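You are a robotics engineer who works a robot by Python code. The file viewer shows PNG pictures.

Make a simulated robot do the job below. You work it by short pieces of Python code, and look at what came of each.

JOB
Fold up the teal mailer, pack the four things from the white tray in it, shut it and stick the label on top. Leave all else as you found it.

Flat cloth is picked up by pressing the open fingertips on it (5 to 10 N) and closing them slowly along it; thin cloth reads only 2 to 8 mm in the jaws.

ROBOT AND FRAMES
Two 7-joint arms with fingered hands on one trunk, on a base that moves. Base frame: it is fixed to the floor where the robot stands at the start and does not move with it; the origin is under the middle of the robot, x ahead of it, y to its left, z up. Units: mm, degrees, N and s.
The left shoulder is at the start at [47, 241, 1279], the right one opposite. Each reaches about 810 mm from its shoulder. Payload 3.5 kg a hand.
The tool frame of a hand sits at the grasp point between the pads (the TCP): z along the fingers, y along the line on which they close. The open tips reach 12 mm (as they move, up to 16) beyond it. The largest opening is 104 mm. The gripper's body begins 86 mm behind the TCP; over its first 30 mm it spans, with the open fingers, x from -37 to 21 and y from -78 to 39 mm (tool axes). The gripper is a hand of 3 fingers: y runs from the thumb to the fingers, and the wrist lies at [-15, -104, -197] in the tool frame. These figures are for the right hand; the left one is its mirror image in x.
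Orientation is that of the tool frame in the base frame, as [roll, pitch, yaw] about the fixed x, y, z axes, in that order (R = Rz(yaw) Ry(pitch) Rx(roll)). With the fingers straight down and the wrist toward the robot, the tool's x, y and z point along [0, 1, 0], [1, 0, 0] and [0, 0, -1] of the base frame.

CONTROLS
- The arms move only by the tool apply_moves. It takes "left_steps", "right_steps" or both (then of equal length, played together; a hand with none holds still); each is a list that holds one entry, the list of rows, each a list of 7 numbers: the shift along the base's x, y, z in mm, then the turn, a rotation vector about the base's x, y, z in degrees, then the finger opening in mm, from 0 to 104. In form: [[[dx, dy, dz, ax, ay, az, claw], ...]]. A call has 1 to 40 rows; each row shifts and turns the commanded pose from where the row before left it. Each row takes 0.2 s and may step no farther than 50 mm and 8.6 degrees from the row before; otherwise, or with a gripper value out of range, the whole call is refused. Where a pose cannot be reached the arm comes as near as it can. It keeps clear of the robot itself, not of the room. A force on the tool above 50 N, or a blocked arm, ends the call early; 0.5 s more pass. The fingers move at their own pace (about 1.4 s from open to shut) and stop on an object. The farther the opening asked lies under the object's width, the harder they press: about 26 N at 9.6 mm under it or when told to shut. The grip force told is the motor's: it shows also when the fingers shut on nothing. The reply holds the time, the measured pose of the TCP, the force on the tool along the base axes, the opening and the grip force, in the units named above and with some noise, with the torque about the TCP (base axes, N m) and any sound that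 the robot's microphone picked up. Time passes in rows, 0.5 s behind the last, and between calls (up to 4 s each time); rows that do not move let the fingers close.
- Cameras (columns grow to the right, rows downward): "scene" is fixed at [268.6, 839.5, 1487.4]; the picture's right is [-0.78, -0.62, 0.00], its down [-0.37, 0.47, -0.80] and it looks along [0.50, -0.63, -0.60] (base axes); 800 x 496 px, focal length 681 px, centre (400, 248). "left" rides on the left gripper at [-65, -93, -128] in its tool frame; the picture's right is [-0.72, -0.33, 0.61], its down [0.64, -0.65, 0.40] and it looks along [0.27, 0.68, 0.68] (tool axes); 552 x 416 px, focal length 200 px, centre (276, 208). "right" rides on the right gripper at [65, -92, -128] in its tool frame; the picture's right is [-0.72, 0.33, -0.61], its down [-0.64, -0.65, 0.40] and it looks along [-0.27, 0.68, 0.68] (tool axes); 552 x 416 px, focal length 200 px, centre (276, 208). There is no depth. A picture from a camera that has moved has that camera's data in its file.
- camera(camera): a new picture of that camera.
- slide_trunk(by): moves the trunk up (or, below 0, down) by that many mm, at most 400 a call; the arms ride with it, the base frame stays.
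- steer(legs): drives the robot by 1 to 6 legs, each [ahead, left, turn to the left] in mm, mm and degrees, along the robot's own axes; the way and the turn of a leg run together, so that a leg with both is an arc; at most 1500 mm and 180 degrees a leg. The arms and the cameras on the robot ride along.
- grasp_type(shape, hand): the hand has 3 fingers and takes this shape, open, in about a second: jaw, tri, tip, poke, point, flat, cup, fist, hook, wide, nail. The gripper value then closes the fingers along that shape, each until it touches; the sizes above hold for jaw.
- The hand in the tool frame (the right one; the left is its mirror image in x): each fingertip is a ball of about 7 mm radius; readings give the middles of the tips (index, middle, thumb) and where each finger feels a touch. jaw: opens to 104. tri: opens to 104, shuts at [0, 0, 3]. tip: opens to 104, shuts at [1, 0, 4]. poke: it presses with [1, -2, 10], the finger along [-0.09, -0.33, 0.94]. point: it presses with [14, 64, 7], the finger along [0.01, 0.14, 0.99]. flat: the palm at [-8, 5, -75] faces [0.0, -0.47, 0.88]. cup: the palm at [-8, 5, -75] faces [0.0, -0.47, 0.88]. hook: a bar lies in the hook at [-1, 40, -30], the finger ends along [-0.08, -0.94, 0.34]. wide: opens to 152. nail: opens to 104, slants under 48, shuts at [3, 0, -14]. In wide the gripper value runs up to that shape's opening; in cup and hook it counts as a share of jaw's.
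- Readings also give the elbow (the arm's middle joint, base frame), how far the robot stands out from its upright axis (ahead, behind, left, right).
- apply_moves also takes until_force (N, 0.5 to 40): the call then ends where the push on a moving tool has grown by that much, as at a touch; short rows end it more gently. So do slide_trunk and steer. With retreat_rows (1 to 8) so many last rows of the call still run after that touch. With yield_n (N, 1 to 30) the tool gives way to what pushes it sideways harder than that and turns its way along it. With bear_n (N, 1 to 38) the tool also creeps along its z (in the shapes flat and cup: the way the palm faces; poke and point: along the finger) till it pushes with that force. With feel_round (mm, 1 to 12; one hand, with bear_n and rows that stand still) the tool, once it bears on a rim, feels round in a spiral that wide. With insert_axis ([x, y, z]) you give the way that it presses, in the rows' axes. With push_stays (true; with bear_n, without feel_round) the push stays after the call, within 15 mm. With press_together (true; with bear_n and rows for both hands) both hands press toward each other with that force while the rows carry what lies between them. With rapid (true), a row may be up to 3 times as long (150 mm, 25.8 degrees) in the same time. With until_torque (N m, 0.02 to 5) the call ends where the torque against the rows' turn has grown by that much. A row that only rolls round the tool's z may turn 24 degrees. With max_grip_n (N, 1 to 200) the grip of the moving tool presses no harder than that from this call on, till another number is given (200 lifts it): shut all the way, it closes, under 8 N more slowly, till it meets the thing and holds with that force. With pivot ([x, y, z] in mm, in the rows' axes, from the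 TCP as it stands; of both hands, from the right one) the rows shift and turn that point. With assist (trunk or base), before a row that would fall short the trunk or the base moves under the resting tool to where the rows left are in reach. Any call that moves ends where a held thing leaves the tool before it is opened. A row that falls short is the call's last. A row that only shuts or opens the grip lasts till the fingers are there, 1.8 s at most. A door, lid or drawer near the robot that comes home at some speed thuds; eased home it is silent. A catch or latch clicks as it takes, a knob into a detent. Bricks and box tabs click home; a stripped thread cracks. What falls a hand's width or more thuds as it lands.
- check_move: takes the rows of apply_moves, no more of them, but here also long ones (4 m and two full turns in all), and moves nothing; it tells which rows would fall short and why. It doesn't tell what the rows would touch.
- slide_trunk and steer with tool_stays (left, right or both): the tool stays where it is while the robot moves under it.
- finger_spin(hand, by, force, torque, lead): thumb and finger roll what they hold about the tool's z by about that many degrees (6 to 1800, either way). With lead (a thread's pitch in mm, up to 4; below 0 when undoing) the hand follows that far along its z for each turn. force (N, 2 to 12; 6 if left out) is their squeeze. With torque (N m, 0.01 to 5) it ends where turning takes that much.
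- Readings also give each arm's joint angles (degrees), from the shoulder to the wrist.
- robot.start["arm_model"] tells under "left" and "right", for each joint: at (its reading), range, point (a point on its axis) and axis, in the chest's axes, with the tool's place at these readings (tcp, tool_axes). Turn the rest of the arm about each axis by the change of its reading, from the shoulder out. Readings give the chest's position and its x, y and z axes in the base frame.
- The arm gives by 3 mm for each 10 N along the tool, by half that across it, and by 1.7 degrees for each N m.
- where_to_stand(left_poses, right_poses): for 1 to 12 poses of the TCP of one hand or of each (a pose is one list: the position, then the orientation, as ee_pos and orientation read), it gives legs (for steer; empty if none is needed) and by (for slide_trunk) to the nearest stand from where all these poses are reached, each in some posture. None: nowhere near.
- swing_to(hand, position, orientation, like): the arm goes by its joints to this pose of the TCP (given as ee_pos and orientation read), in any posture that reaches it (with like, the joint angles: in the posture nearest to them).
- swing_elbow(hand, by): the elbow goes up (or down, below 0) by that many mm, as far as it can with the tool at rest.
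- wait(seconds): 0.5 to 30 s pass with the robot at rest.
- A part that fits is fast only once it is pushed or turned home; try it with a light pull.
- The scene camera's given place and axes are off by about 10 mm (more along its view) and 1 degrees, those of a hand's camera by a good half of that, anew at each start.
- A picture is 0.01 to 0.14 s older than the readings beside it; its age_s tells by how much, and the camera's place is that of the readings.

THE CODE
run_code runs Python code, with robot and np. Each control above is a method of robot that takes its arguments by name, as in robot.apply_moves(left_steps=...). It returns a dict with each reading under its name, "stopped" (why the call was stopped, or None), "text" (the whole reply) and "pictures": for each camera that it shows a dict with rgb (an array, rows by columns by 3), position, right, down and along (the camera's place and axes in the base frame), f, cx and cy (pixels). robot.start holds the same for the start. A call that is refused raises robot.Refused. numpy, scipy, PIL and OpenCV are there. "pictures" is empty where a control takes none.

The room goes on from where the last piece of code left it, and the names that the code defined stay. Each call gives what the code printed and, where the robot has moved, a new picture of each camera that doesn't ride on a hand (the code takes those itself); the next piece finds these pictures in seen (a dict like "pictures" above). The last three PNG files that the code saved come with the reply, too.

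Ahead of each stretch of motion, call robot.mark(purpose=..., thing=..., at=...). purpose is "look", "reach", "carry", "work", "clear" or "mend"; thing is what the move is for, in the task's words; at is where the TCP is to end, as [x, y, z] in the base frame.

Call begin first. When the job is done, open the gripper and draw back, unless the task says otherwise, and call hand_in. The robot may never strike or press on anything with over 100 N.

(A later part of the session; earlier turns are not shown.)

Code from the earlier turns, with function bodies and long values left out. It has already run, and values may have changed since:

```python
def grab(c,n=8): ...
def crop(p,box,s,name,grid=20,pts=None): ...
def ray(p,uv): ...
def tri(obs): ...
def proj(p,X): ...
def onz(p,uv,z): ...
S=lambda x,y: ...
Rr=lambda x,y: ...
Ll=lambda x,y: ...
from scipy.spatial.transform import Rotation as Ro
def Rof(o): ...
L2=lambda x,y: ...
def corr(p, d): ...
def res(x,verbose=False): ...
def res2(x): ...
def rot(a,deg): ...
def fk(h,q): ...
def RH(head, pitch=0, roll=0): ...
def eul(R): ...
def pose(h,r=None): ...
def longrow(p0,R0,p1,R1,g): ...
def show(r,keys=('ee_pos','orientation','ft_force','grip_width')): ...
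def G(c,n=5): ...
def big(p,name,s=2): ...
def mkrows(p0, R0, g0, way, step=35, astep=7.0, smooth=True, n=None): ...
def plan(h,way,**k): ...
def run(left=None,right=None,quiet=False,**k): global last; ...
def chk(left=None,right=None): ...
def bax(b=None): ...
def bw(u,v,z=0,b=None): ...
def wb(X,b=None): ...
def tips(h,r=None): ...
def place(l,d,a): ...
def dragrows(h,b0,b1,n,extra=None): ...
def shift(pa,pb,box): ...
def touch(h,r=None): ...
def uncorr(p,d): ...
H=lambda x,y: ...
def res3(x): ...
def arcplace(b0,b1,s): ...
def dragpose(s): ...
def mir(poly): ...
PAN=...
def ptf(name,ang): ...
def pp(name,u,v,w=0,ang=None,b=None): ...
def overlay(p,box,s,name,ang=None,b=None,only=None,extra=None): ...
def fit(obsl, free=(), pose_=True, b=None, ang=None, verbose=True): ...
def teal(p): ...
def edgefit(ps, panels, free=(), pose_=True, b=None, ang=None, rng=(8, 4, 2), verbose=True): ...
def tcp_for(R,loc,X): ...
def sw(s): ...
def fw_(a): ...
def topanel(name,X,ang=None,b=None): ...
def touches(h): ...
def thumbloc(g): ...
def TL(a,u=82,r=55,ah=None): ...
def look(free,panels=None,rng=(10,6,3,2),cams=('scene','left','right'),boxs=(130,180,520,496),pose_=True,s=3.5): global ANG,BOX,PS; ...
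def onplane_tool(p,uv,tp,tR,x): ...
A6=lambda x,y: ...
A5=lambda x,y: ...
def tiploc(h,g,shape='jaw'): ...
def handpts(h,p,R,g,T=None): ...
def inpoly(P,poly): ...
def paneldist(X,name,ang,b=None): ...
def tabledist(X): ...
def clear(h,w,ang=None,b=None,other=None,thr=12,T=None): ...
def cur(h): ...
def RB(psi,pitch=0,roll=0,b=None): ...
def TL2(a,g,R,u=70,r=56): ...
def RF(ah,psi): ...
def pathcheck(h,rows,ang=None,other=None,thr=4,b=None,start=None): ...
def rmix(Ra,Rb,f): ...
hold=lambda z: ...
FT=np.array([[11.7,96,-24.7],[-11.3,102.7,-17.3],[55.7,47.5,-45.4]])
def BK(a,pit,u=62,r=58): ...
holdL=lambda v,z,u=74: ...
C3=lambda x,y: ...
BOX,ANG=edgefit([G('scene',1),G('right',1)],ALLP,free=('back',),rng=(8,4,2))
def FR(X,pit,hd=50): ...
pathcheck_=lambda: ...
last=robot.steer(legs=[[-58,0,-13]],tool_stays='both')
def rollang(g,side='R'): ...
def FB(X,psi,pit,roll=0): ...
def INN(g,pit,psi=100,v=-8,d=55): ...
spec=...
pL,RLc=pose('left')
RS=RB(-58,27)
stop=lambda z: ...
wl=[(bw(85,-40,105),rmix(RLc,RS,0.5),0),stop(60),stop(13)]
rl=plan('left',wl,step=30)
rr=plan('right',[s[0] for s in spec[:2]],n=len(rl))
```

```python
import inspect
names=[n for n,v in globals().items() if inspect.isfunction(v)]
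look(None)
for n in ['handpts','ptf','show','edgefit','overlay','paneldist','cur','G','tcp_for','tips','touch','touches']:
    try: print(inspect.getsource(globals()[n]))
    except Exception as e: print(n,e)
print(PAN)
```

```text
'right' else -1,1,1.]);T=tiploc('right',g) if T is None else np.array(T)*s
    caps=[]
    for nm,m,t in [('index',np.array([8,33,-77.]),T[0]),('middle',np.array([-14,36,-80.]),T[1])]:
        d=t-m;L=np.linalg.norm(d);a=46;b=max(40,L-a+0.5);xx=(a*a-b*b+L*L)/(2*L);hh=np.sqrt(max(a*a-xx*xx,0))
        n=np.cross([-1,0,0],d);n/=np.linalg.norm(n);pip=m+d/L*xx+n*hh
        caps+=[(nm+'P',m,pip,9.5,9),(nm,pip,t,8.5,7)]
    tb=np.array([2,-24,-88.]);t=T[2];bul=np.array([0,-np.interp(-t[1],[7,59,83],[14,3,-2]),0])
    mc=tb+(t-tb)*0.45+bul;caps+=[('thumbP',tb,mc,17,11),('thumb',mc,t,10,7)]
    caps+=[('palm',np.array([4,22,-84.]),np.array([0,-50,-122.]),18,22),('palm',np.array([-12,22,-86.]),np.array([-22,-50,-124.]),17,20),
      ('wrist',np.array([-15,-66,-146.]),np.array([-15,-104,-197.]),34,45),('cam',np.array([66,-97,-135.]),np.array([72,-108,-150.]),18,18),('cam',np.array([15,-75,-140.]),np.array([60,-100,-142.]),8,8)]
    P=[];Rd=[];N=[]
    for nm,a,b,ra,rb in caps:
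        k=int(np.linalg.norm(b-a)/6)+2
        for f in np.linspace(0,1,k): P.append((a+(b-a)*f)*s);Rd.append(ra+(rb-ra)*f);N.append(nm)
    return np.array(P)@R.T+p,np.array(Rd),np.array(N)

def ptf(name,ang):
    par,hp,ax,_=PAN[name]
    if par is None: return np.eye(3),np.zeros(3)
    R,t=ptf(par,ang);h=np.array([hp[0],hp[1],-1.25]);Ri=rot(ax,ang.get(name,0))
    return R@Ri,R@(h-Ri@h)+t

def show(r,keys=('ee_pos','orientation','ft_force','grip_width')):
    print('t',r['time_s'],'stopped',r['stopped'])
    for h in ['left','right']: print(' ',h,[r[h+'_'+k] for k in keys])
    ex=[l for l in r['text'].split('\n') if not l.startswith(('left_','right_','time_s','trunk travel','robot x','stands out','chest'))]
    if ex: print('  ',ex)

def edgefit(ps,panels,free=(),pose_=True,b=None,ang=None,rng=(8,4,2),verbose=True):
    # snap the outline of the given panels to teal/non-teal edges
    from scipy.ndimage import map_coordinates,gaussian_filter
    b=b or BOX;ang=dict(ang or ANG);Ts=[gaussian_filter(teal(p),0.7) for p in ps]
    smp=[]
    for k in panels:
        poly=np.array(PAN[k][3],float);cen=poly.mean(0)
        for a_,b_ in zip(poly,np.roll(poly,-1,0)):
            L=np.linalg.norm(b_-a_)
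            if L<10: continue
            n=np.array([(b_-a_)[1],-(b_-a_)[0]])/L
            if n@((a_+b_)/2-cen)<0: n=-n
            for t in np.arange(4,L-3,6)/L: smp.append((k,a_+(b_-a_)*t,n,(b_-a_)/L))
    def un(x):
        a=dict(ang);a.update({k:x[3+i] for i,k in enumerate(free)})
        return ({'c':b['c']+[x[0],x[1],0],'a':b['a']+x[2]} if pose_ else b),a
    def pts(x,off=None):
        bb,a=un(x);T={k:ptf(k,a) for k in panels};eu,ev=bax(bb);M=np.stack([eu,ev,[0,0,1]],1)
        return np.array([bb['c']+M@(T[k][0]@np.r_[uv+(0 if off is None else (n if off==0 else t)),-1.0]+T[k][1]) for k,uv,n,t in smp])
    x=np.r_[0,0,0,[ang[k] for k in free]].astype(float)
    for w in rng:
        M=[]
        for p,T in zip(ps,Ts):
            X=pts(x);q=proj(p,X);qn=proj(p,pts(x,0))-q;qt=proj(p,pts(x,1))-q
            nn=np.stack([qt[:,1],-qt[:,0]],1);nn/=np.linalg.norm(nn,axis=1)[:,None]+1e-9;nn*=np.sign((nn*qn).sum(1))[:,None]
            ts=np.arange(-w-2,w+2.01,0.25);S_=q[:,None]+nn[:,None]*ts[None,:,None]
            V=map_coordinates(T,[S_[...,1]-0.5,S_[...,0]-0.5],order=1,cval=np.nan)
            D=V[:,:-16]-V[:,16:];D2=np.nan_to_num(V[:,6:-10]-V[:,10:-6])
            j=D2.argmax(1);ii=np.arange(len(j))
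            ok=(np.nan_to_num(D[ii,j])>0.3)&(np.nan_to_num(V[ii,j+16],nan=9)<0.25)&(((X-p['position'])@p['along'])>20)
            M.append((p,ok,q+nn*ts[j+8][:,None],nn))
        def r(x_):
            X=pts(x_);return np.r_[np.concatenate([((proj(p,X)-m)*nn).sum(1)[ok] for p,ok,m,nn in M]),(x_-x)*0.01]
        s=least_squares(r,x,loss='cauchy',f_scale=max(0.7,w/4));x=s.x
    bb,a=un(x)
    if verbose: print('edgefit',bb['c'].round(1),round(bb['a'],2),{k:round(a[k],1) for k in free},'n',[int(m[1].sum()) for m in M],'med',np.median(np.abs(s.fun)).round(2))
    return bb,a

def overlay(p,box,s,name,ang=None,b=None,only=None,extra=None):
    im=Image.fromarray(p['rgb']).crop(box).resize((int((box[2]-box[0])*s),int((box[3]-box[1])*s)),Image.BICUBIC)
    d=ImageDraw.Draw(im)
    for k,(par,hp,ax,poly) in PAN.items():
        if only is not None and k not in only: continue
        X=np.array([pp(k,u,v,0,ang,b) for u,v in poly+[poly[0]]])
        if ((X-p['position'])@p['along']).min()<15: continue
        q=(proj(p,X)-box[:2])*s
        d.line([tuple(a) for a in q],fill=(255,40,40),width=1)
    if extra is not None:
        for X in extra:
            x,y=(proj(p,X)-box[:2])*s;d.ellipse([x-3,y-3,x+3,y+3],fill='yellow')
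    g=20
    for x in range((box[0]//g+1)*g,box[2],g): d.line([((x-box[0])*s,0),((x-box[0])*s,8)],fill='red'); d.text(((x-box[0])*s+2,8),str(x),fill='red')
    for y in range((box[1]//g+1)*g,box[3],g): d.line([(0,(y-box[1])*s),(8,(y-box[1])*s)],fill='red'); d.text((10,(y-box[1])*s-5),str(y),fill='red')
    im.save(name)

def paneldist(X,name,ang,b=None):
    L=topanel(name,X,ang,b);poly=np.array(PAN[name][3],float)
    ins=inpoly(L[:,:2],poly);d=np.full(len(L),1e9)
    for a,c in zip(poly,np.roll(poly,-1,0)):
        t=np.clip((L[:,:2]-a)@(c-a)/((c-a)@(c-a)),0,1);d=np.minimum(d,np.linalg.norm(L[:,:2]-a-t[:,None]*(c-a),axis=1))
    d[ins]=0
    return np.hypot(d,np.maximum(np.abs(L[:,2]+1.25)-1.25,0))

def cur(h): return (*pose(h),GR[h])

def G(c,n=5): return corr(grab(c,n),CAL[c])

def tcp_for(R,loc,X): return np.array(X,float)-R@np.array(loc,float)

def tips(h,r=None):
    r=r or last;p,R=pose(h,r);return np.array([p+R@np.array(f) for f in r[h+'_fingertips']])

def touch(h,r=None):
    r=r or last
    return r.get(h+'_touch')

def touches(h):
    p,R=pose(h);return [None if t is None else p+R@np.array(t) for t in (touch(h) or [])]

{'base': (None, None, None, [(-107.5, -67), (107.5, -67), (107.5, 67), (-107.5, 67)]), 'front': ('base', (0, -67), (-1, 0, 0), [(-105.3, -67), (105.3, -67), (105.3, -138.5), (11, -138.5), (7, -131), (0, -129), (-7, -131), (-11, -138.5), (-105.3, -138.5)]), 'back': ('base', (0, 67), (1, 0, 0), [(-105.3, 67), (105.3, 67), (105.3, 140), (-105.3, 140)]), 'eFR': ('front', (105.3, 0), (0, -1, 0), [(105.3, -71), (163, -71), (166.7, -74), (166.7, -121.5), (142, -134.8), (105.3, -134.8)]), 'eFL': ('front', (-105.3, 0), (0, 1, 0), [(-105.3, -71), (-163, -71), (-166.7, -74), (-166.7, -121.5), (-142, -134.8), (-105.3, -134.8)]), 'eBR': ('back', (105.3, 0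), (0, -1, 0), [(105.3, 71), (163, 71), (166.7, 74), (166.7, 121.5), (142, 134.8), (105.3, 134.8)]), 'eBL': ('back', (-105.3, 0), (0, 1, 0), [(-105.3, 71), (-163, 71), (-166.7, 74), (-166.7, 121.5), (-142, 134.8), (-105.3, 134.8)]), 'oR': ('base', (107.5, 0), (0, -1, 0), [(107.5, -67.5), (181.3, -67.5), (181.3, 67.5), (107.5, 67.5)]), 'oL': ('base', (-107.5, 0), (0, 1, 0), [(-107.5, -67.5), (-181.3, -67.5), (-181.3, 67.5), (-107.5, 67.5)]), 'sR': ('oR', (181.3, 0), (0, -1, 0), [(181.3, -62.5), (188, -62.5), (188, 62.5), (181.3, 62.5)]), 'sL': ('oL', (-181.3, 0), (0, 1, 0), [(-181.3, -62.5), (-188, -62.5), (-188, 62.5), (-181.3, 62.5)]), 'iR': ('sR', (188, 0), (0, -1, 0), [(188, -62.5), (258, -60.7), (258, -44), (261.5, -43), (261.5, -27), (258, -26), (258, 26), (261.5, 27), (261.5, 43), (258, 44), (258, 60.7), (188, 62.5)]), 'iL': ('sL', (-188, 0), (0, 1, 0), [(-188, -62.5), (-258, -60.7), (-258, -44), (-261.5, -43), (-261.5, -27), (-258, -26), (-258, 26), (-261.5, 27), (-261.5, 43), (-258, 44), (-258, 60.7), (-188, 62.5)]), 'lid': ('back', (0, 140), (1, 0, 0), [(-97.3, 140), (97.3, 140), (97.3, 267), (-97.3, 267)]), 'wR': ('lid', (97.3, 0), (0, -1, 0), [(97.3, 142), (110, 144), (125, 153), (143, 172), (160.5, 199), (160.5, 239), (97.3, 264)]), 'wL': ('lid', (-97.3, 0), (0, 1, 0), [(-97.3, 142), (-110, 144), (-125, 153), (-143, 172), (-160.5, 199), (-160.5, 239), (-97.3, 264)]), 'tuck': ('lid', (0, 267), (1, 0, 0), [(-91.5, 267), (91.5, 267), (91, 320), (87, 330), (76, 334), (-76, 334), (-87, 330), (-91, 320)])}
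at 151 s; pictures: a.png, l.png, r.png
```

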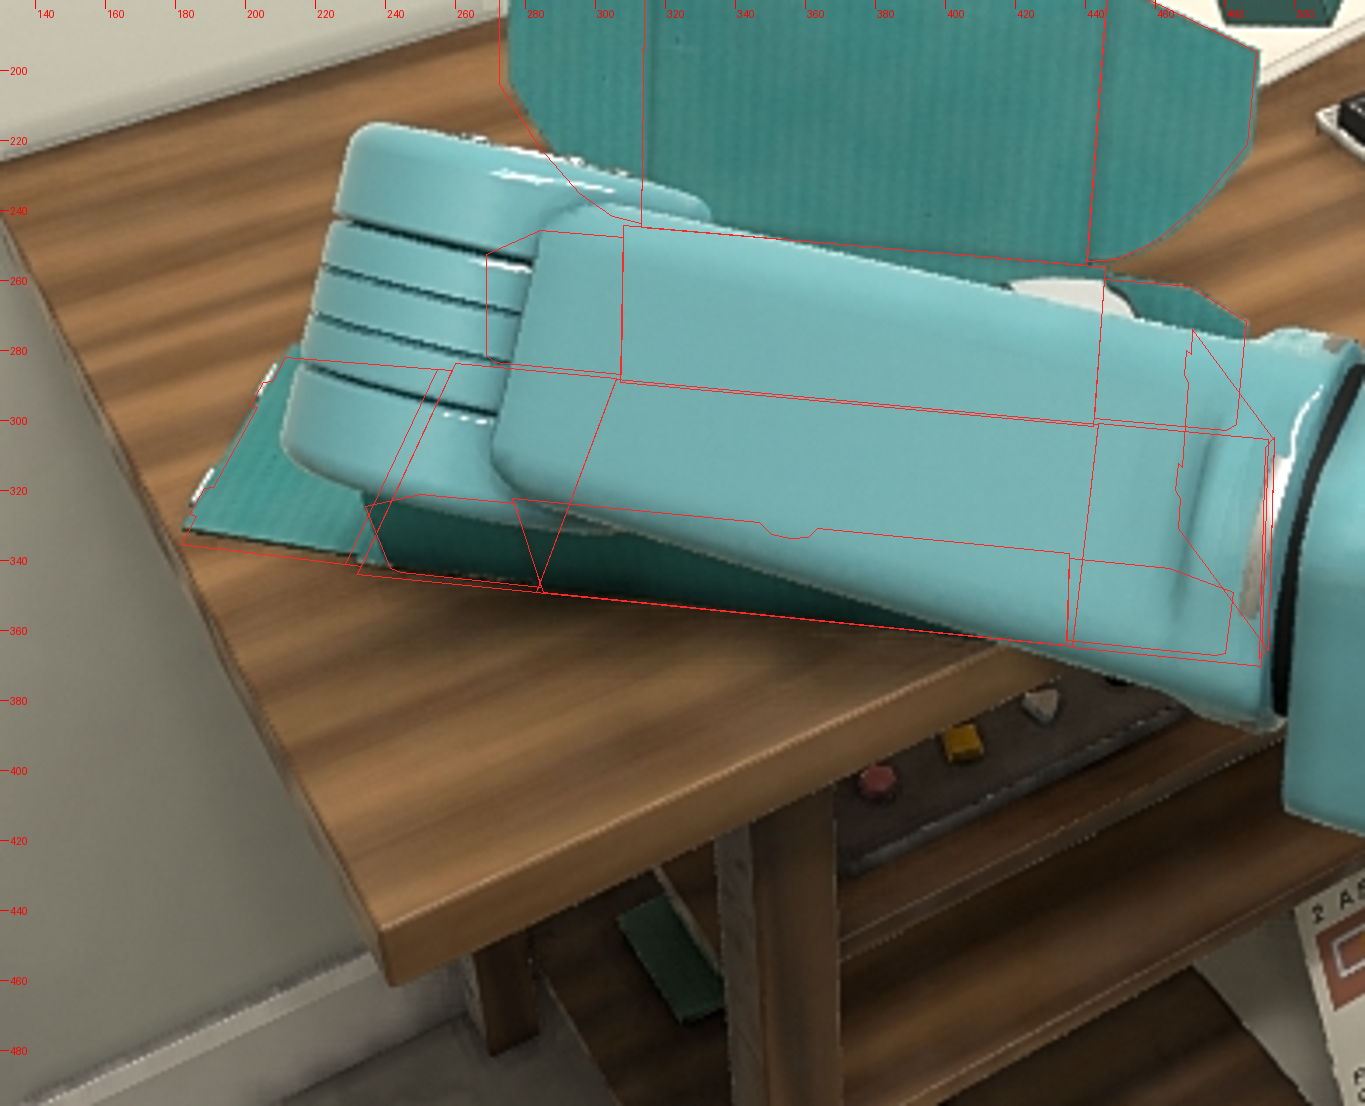

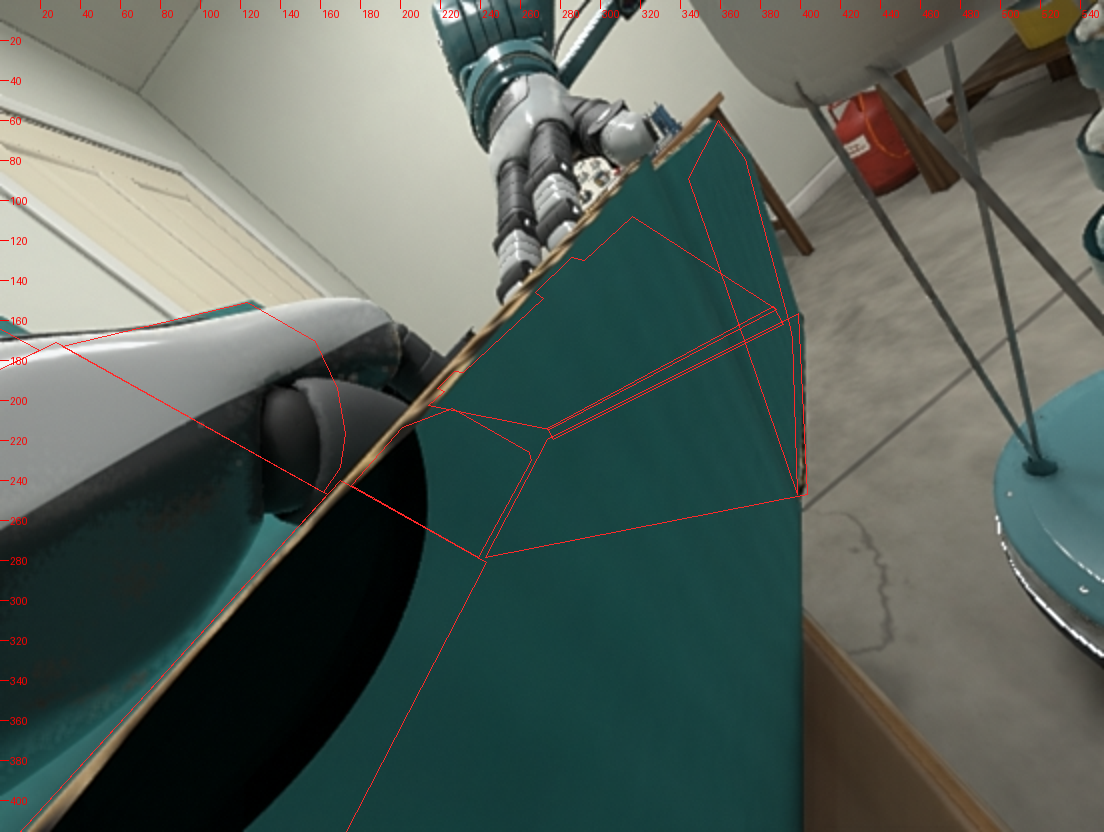

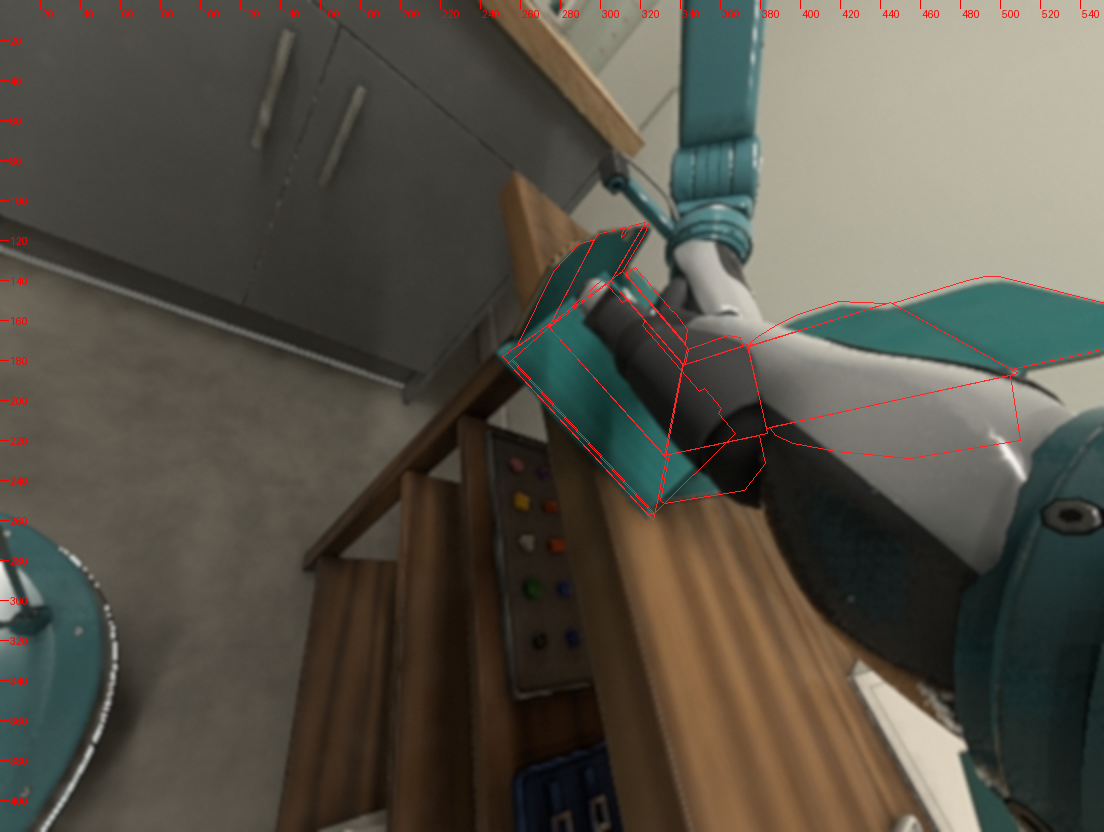

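```python
eu,ev=bax()
A0={**ANG,'sR':32,'iR':32}
def HB(u,v,z,psi,pit,h='left'):
    R=RB(psi,pit);return (tcp_for(R,tiploc(h,0)[2],bw(u,v,z)),R,0)
for u in (-45,-25):
  for psi,pit in [(-58,27),(-40,20),(-25,15),(-10,10),(-25,25),(-40,27)]:
    for v in (0,15):
        w=HB(u,v,7,psi,pit);print(u,v,psi,pit,clear('left',w,A0,thr=14))
FTr=FT
def EAR(name,e,psi=90,pit=-8,lev=52,r=20,fing=1,ang=None,gap=0):
    a={**(ang or A0),name:e};sv=1 if name[1]=='B' else -1
    X=pp(name,105.3+lev,sv*(67+r),-9.5-gap,ang=a);R=RB(psi,pit)
    return (tcp_for(R,FT[fing],X),R,104),a,wb(X)
for e in (0,30,60,90,115,135):
    w,a,X=EAR('eBR',e,fing=0 if e<90 else 1);print('B',e,X.round(),clear('right',w,a,thr=10,T=FT,other=HB(-25,10,7,-25,15)))
for e in (0,30,60,90,115,135):
    w,a,X=EAR('eFR',e,ang={**A0,'eBR':73});print('F',e,X.round(),clear('right',w,a,thr=10,T=FT,other=HB(-25,10,7,-25,15)))
```

```text
-45 0 -58 27 base/index:5+middle:4+thumb:0 table/index:8+middle:7+thumb:2
-45 15 -58 27 base/index:5+middle:4+thumb:0 table/index:8+middle:7+thumb:2
-45 0 -40 20 base/index:4+middle:3+thumb:0 table/index:6+middle:5+thumb:2
-45 15 -40 20 base/index:4+middle:3+thumb:0 table/index:6+middle:5+thumb:2
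-45 0 -25 15 base/index:2+middle:1+thumb:0 table/index:5+middle:4+thumb:2
-45 15 -25 15 base/index:2+middle:1+thumb:0 table/index:5+middle:4+thumb:2
-45 0 -10 10 base/index:1+middle:0+thumb:0 table/index:4+middle:3+thumb:2
-45 15 -10 10 base/index:1+middle:0+thumb:0 table/index:4+middle:3+thumb:2
-45 0 -25 25 base/index:5+middle:4+thumb:0 front/palm:12 table/index:7+middle:6+thumb:2
-45 15 -25 25 base/index:5+middle:4+thumb:0 table/index:7+middle:6+thumb:2
-45 0 -40 27 base/index:5+middle:4+thumb:0 front/palm:11 eFL/palm:14 table/index:8+middle:7+thumb:2
-45 15 -40 27 base/index:5+middle:4+thumb:0 table/index:8+middle:7+thumb:2
-25 0 -58 27 base/index:5+middle:4+thumb:0 table/index:8+middle:7+thumb:2
-25 15 -58 27 base/index:5+middle:4+thumb:0 table/index:8+middle:7+thumb:2
-25 0 -40 20 base/index:4+middle:3+thumb:0 table/index:6+middle:5+thumb:2
-25 15 -40 20 base/index:4+middle:3+thumb:0 table/index:6+middle:5+thumb:2
-25 0 -25 15 base/index:2+middle:1+thumb:0 table/index:5+middle:4+thumb:2
-25 15 -25 15 base/index:2+middle:1+thumb:0 table/index:5+middle:4+thumb:2
-25 0 -10 10 base/index:1+middle:0+thumb:0 table/index:4+middle:3+thumb:2
-25 15 -10 10 base/index:1+middle:0+thumb:0 table/index:4+middle:3+thumb:2
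-25 0 -25 25 base/index:5+middle:4+thumb:0 front/palm:12 table/index:7+middle:6+thumb:2
-25 15 -25 25 base/index:5+middle:4+thumb:0 table/index:7+middle:6+thumb:2
-25 0 -40 27 base/index:5+middle:4+thumb:0 front/palm:11+wrist:11 table/index:8+middle:7+thumb:2
-25 15 -40 27 base/index:5+middle:4+thumb:0 table/index:8+middle:7+thumb:2
B 0 [157.  81.  15.] eBR/index:-7+indexP:-2 iR/thumb:-7 table/middle:2
B 30 [154.  56.  24.] eBR/index:-1+indexP:2 iR/palm:9+thumb:-8
B 60 [138.  35.  31.] eBR/index:-0+indexP:8+middle:7 iR/thumb:3
B 90 [114.  25.  35.] eBR/middle:0
B 115 [91. 26. 35.] eBR/middle:-0
B 135 [74. 34. 32.] eBR/middle:-0
F 0 [157. -80.  16.] eFR/middle:-5+middleP:7
F 30 [154. -54.  23.] eFR/middle:-0
F 60 [138. -33.  29.] eFR/middle:0
F 90 [114. -23.  32.] eFR/index:6+middle:-0
F 115 [ 91. -24.  32.] eFR/index:-3+middle:-0
F 135 [ 74. -32.  30.] eFR/index:-7+indexP:8+middle:0
at 151 s; pictures: none, as the robot has not moved
```

```python
def flatpts(h,p,R):
    s=np.array([1 if h=='right' else -1,1,1.])
    caps=[('index',np.array([8,33,-77.]),FT[0],9.5,7),('middle',np.array([-14,36,-80.]),FT[1],9.5,7),
      ('thumb',np.array([2,-24,-88.]),np.array([36,2,-74.]),17,11),('thumb',np.array([36,2,-74.]),FT[2],10,7),
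      ('palm',np.array([4,22,-84.]),np.array([0,-50,-122.]),18,22),('palm',np.array([-12,22,-86.]),np.array([-22,-50,-124.]),17,20),
      ('wrist',np.array([-15,-66,-146.]),np.array([-15,-104,-197.]),34,45),('cam',np.array([66,-97,-135.]),np.array([72,-108,-150.]),18,18)]
    P=[];Rd=[];N=[]
    for nm,a,b,ra,rb in caps:
        k=int(np.linalg.norm(b-a)/5)+2
        for f in np.linspace(0,1,k): P.append((a+(b-a)*f)*s);Rd.append(ra+(rb-ra)*f);N.append(nm)
    return np.array(P)@R.T+p,np.array(Rd),np.array(N)
def fclear(h,w,ang=None,other=None,thr=10,b=None):
    X,Rd,N=flatpts(h,w[0],w[1]);out=[];ang=ang or ANG
    ds={k:paneldist(X,k,ang,b)-Rd for k in PAN};ds['table']=tabledist(X)-Rd
    if other is not None:
        Y,Ry,_=handpts('left' if h=='right' else 'right',*other);ds['other']=(np.linalg.norm(X[:,None]-Y[None],axis=2)-Ry).min(1)-Rd
    for k,d in ds.items():
        if d.min()<thr: out.append(f"{k}/{'+'.join(f'{n}:{d[N==n].min():.0f}' for n in sorted(set(N[d<thr])))}")
    return ' '.join(out)
def EAR(name,e,psi=90,pit=-25,lev=50,r=22,ang=None,gap=0,roll=0):
    # flat hand touching the ear's outside; the finger nearest the ear's hinge side at lever lev
    h='right' if name[2]=='R' else 'left';su=1 if h=='right' else -1;sv=1 if name[1]=='B' else -1
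    a={**(ang or A0),name:e};R=RB(psi*su,pit,roll*su);F=FT*[su,1,1]
    X=pp(name,su*(105.3+lev),sv*(67+r),-45,ang=a);n=pp(name,0,0,1,ang=a)-pp(name,0,0,0,ang=a)
    p=tcp_for(R,(F[0]+F[1])/2,X)
    for i in range(90):
        P,Rd,N=flatpts(h,p,R);d=(paneldist(P,name,a)-Rd).min()
        if d<=gap+0.2: break
        p=p+n*min(max(d-gap,0.2),3)
    return (p,R,104),a,wb(p+R@F[1]),wb(p+R@F[0])
LH=HB(-25,10,7,-25,15)
for e,psi in ((0,100),(30,95),(60,90),(90,85),(115,80),(135,75)):
    w,a,X,Xi=EAR('eBR',e,psi);print('B',e,X.round(),Xi.round(),fclear('right',w,a,other=LH))
for e,psi in ((0,100),(30,100),(60,100),(90,105),(115,110),(135,115)):
    w,a,X,Xi=EAR('eFR',e,psi,ang={**A0,'eBR':73});print('F',e,X.round(),Xi.round(),fclear('right',w,a,other=LH))
for g in (130,110,90,75,60):
    w=INN(g,-11);print(g,wb(w[0]+w[1]@FT[1]).round(),fclear('right',w,rollang(g)))
```

```text
B 0 [152. 110.   6.] [159.  87.  16.] eBR/index:0 iR/thumb:0 table/middle:2
B 30 [155.  77.  18.] [160.  54.  27.] eBR/index:0 iR/thumb:8
B 60 [140.  51.  27.] [143.  28.  37.] eBR/index:0+middle:10
B 90 [114.  39.  31.] [114.  16.  41.] eBR/index:1+middle:-0
B 115 [97. 38. 32.] [95. 15. 41.] eBR/index:10+middle:0
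B 135 [83. 42. 30.] [80. 19. 40.] eBR/middle:-0
F 0 [152. -96.   5.] [ 159. -118.   15.] eFR/middle:0
F 30 [156. -56.  17.] [163. -78.  26.] eFR/middle:0 oR/middle:10
F 60 [141. -28.  25.] [148. -50.  34.] eFR/middle:-0
F 90 [114. -14.  29.] [122. -36.  39.] eFR/index:9+middle:0
F 115 [ 87. -15.  29.] [ 98. -36.  38.] eFR/index:2+middle:-0
F 135 [ 71. -23.  27.] [ 83. -42.  36.] eFR/index:-0+middle:3
130 [155.  -8.  52.] iR/middle:0
110 [174.  -8.  59.] iR/middle:-0
90 [194.  -8.  58.] iR/index:9+middle:0
75 [209.  -8.  54.] iR/index:7+middle:-0
60 [222.  -8.  46.] iR/index:4+middle:-0
at 151 s; pictures: none, as the robot has not moved
```

```python
def FM(u,v,z,psi,pit,h='right',roll=0):
    su=1 if h=='right' else -1;R=RB(psi*su,pit,roll*su);return (tcp_for(R,FT[1]*[su,1,1],bw(u*su,v,z)),R,104)
way=[FM(174,-8,60,100,-11),FM(197,-8,60,100,-13),FM(222,-6,58,101,-16),FM(238,4,68,103,-19)]
rows=plan('right',way,step=20)
print(len(rows));t=chk(right=rows)
if 'short' not in t:
    robot.mark(purpose='clear',thing='right inner wall of the mailer',at=[float(x) for x in way[-1][0]])
    run(right=rows)
    ANG.update(sR=32,iR=32)
    look(['sR','iR','front','back'],rng=(8,5,3,2))
```

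```text
7
every row is in reach
right fingertips at the last pose, as now bent (base frame): [[548.0, 185.0, 880.0], [571.0, 175.0, 872.0], [506.0, 184.0, 914.0]]
t 153.3 stopped None
  left [[676.0, 211.4, 812.1], [152.3, -0.4, -26.7], [2.1, -0.2, 20.2], 0.1]
  right [[487.0, 107.8, 887.0], [-160.8, -0.3, 134.5], [-0.3, -0.4, 0.2], 96.0]
   ["right joints allow a turn about the tool's z of: [0.0, -220.0]"]
edgefit [770.6 295.7 803.3] -60.13 {'sR': np.float64(35.1), 'iR': np.float64(24.9), 'front': np.float64(78.0), 'back': np.float64(70.2)} n [228, 68, 130] med 0.53
at 155 s; pictures: scene, a.png, l.png, r.png
```

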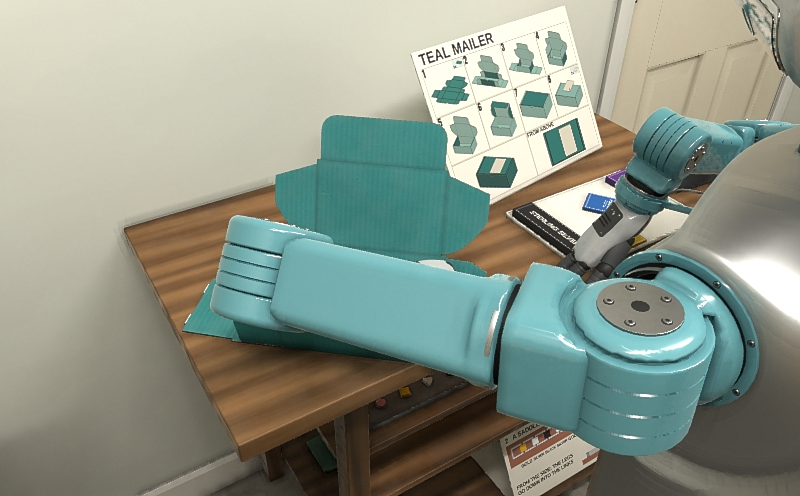

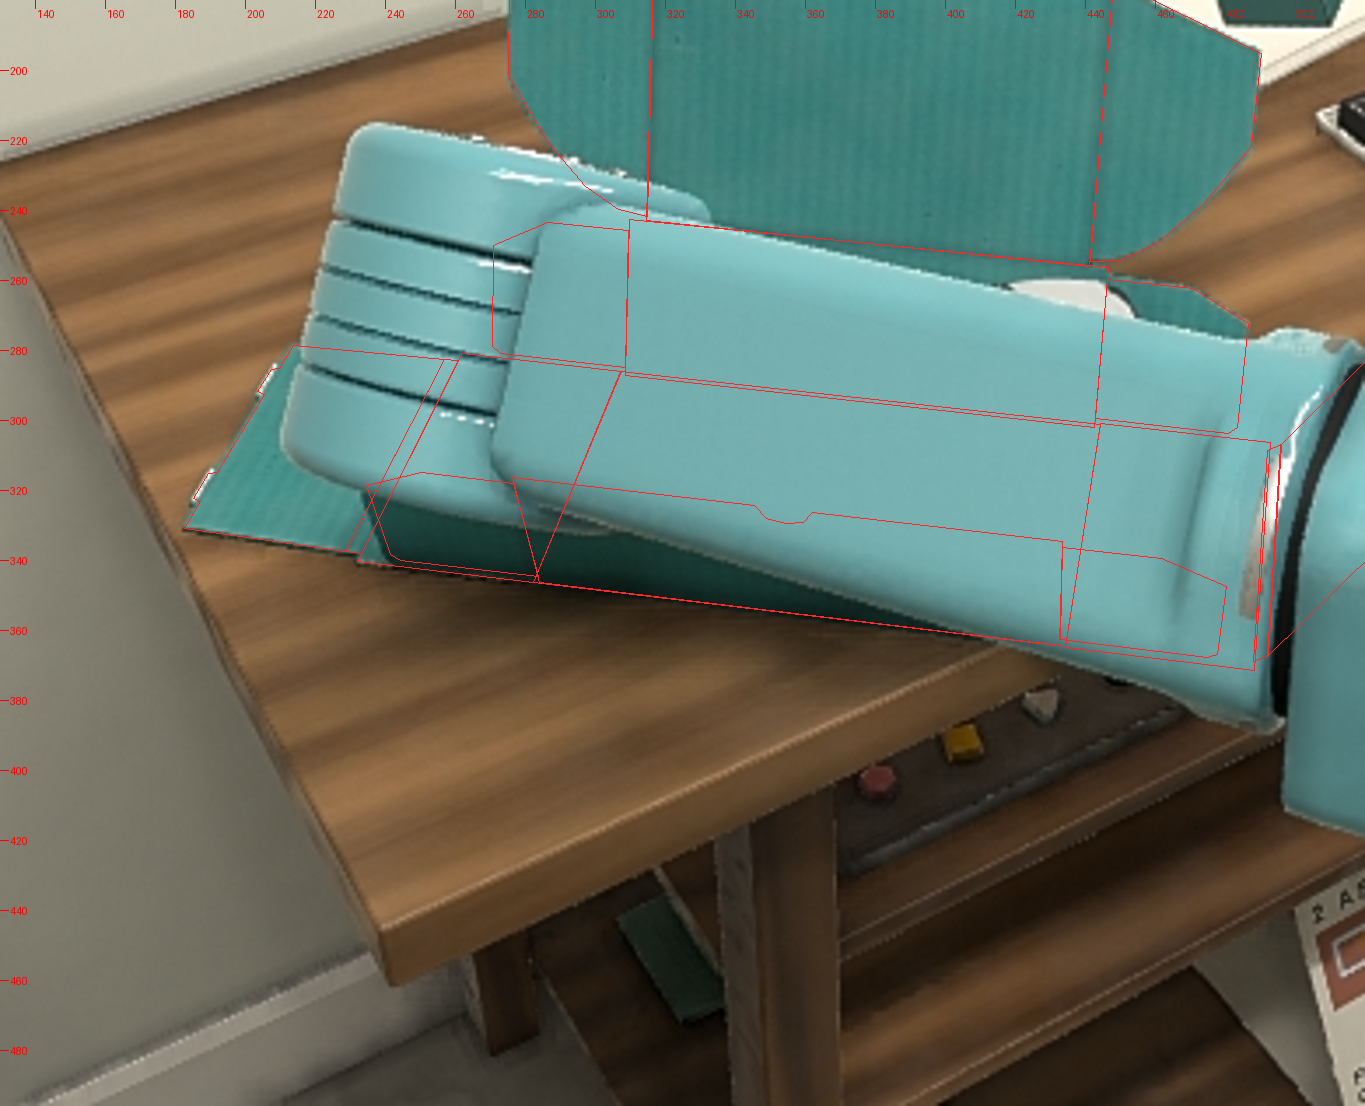

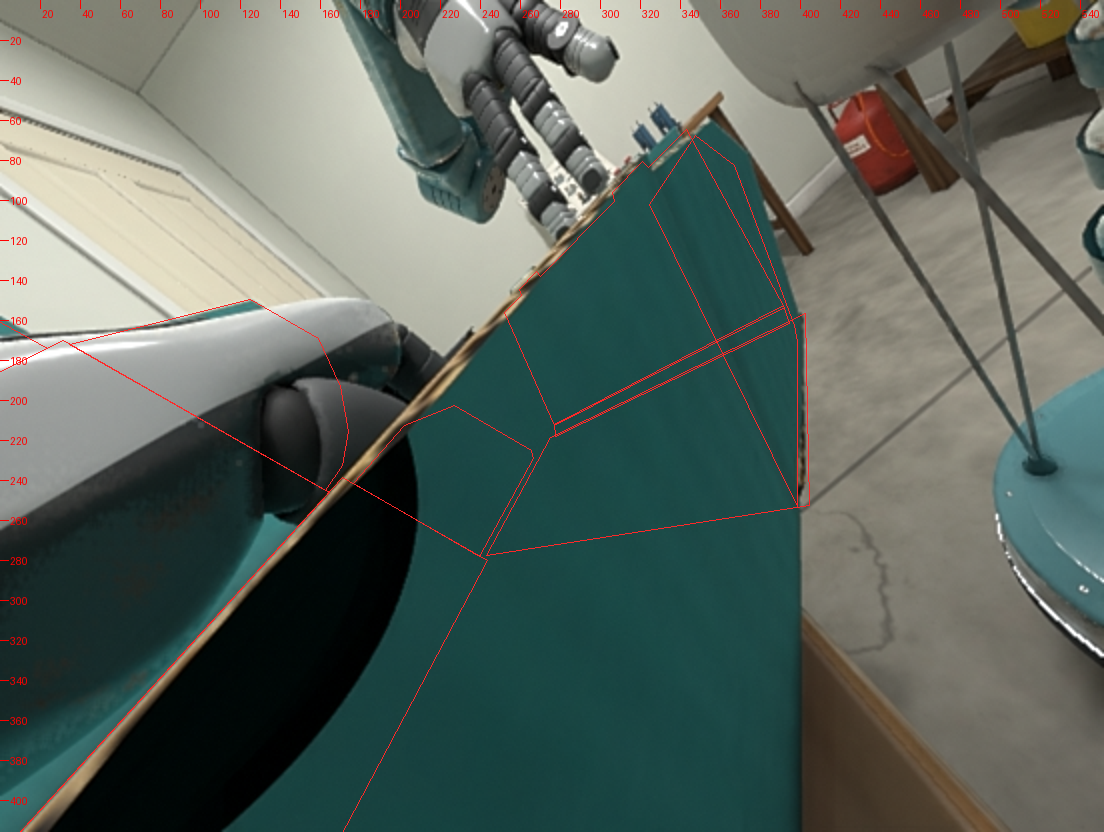

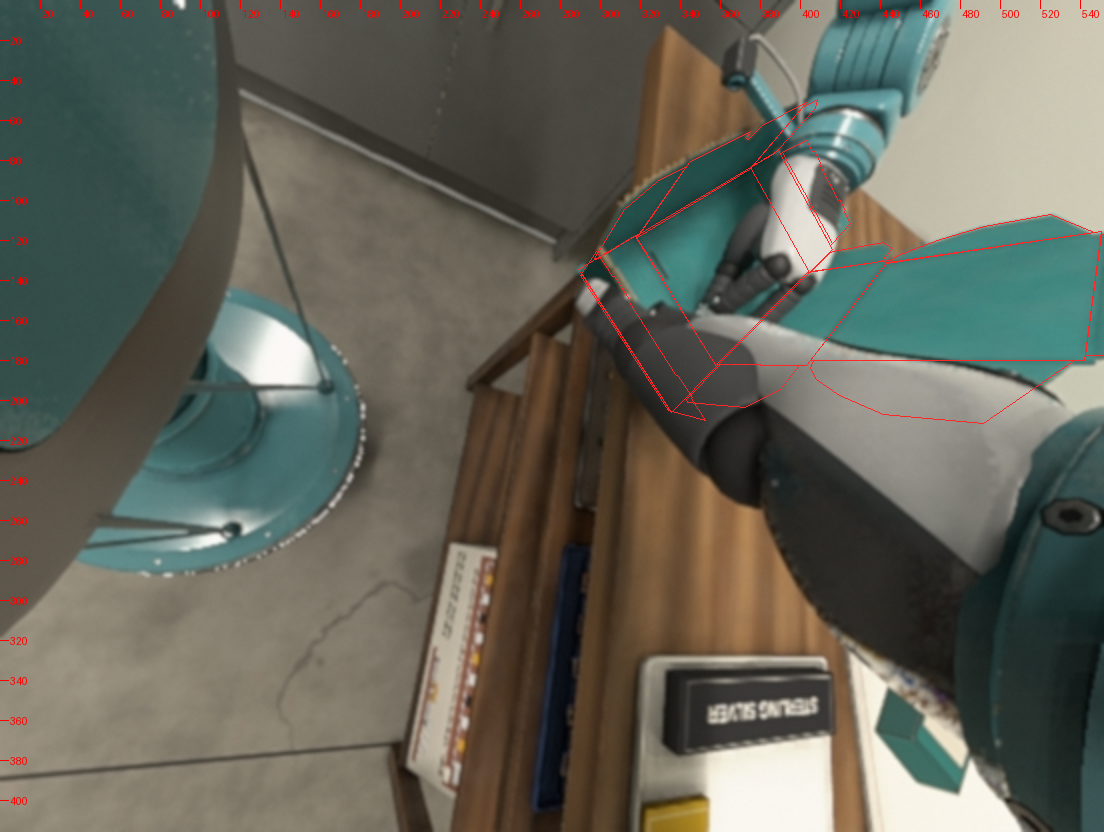

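```python
BOX={'c':np.array([768.9,296.9,803.3]),'a':-59.0};ANG.update(front=74.5,back=70.3,sR=33,iR=27);A0=dict(ANG);eu,ev=bax()
def fpath(h,rows,ang=None,other=None,thr=4,start=None,b=None):
    p,R=start or pose(h)
    for i,r in enumerate(rows):
        p=p+np.array(r[:3]);R=Ro.from_rotvec(r[3:6],degrees=True).as_matrix()@R
        s=fclear(h,(p,R,r[6]),ang,other=other,thr=thr,b=b)
        if s: print('  row',i+1,s)
pL,RL=pose('left')
LH=HB(-25,12,7,-25,15)
wayL=[(pL+[0,0,22],RL,0),HB(70,20,45,-47,22),HB(0,14,36,-30,16),HB(-25,12,16,-25,15)]
rl=plan('left',wayL,step=28);print(len(rl));pathcheck('left',rl,thr=12)
wB,a,X,Xi=EAR('eBR',0,112,pit=-28,r=40,gap=6);print(X.round(),Xi.round(),fclear('right',wB,a,other=LH))
wayR=[FM(232,55,88,107,-24),FM(195,118,68,111,-27),FM(163,132,42,112,-28),wB]
rr=plan('right',wayR,step=28);print(len(rr));fpath('right',rr,thr=10)
N=max(len(rl),len(rr));rl=plan('left',wayL,n=N);rr=plan('right',wayR,n=N)
t=chk(left=rl,right=rr)
```

```text
7
  row 7 base/index:11+middle:10+thumb:9 table/thumb:11
[150. 117.  22.] [161.  97.  32.] eBR/index:6
8
  row 8 eBR/index:6
every row is in reach
left fingertips at the last pose, as now bent (base frame): [[788.0, 294.0, 808.0], [807.0, 292.0, 809.0], [797.0, 289.0, 814.0]]
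right fingertips at the last pose, as now bent (base frame): [[680.0, 130.0, 836.0], [702.0, 122.0, 827.0], [642.0, 128.0, 874.0]]
at 157 s; pictures: scene
```

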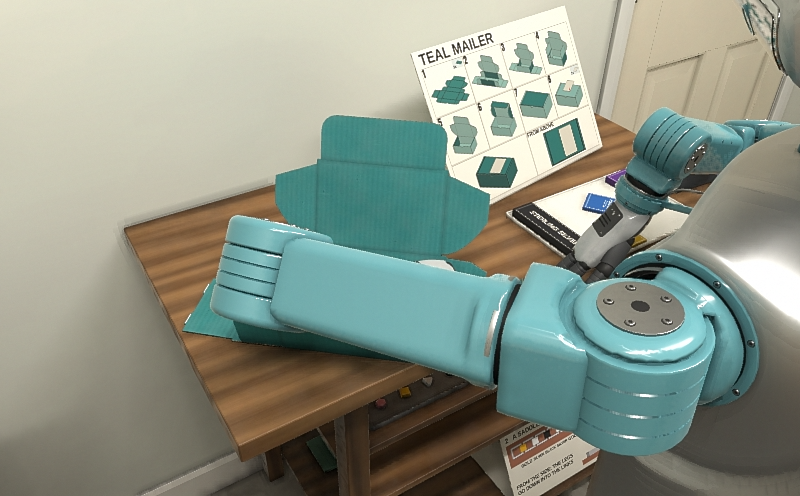

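```python
wayL=[(pL+[0,0,26],RL,0),HB(70,20,52,-47,22),HB(0,14,44,-30,16),HB(-25,12,25,-25,15)]
rl=plan('left',wayL,n=8)
robot.mark(purpose='reach',thing='back right ear of the mailer',at=[float(x) for x in wB[0]])
run(left=rl,right=rr)
print(wb(tips('left')[2]),[wb(x).round() for x in tips('right')])
look(['sR','iR','front','back'],rng=(8,5,3,2))
```

```text
t 159.7 stopped None
  left [[795.1, 296.2, 820.9], [165.7, 0.4, 6.0], [-0.1, -0.3, 0.4], 0.1]
  right [[632.3, 46.0, 860.9], [-151.7, 0.2, 142.9], [0.4, 0.5, 0.1], 96.0]
   ["left joints allow a turn about the tool's z of: [360.0, -220.0]", "right joints allow a turn about the tool's z of: [180.0, -120.0]"]
[-20.97133505  19.62983895  20.33257208] [array([162.,  98.,  34.]), array([148., 116.,  25.]), array([195.,  80.,  73.])]
edgefit [770.  295.6 803.3] -60.15 {'sR': np.float64(12.5), 'iR': np.float64(52.0), 'front': np.float64(76.5), 'back': np.float64(70.9)} n [192, 182, 154] med 0.69
at 160 s; pictures: scene, a.png, l.png, r.png
```

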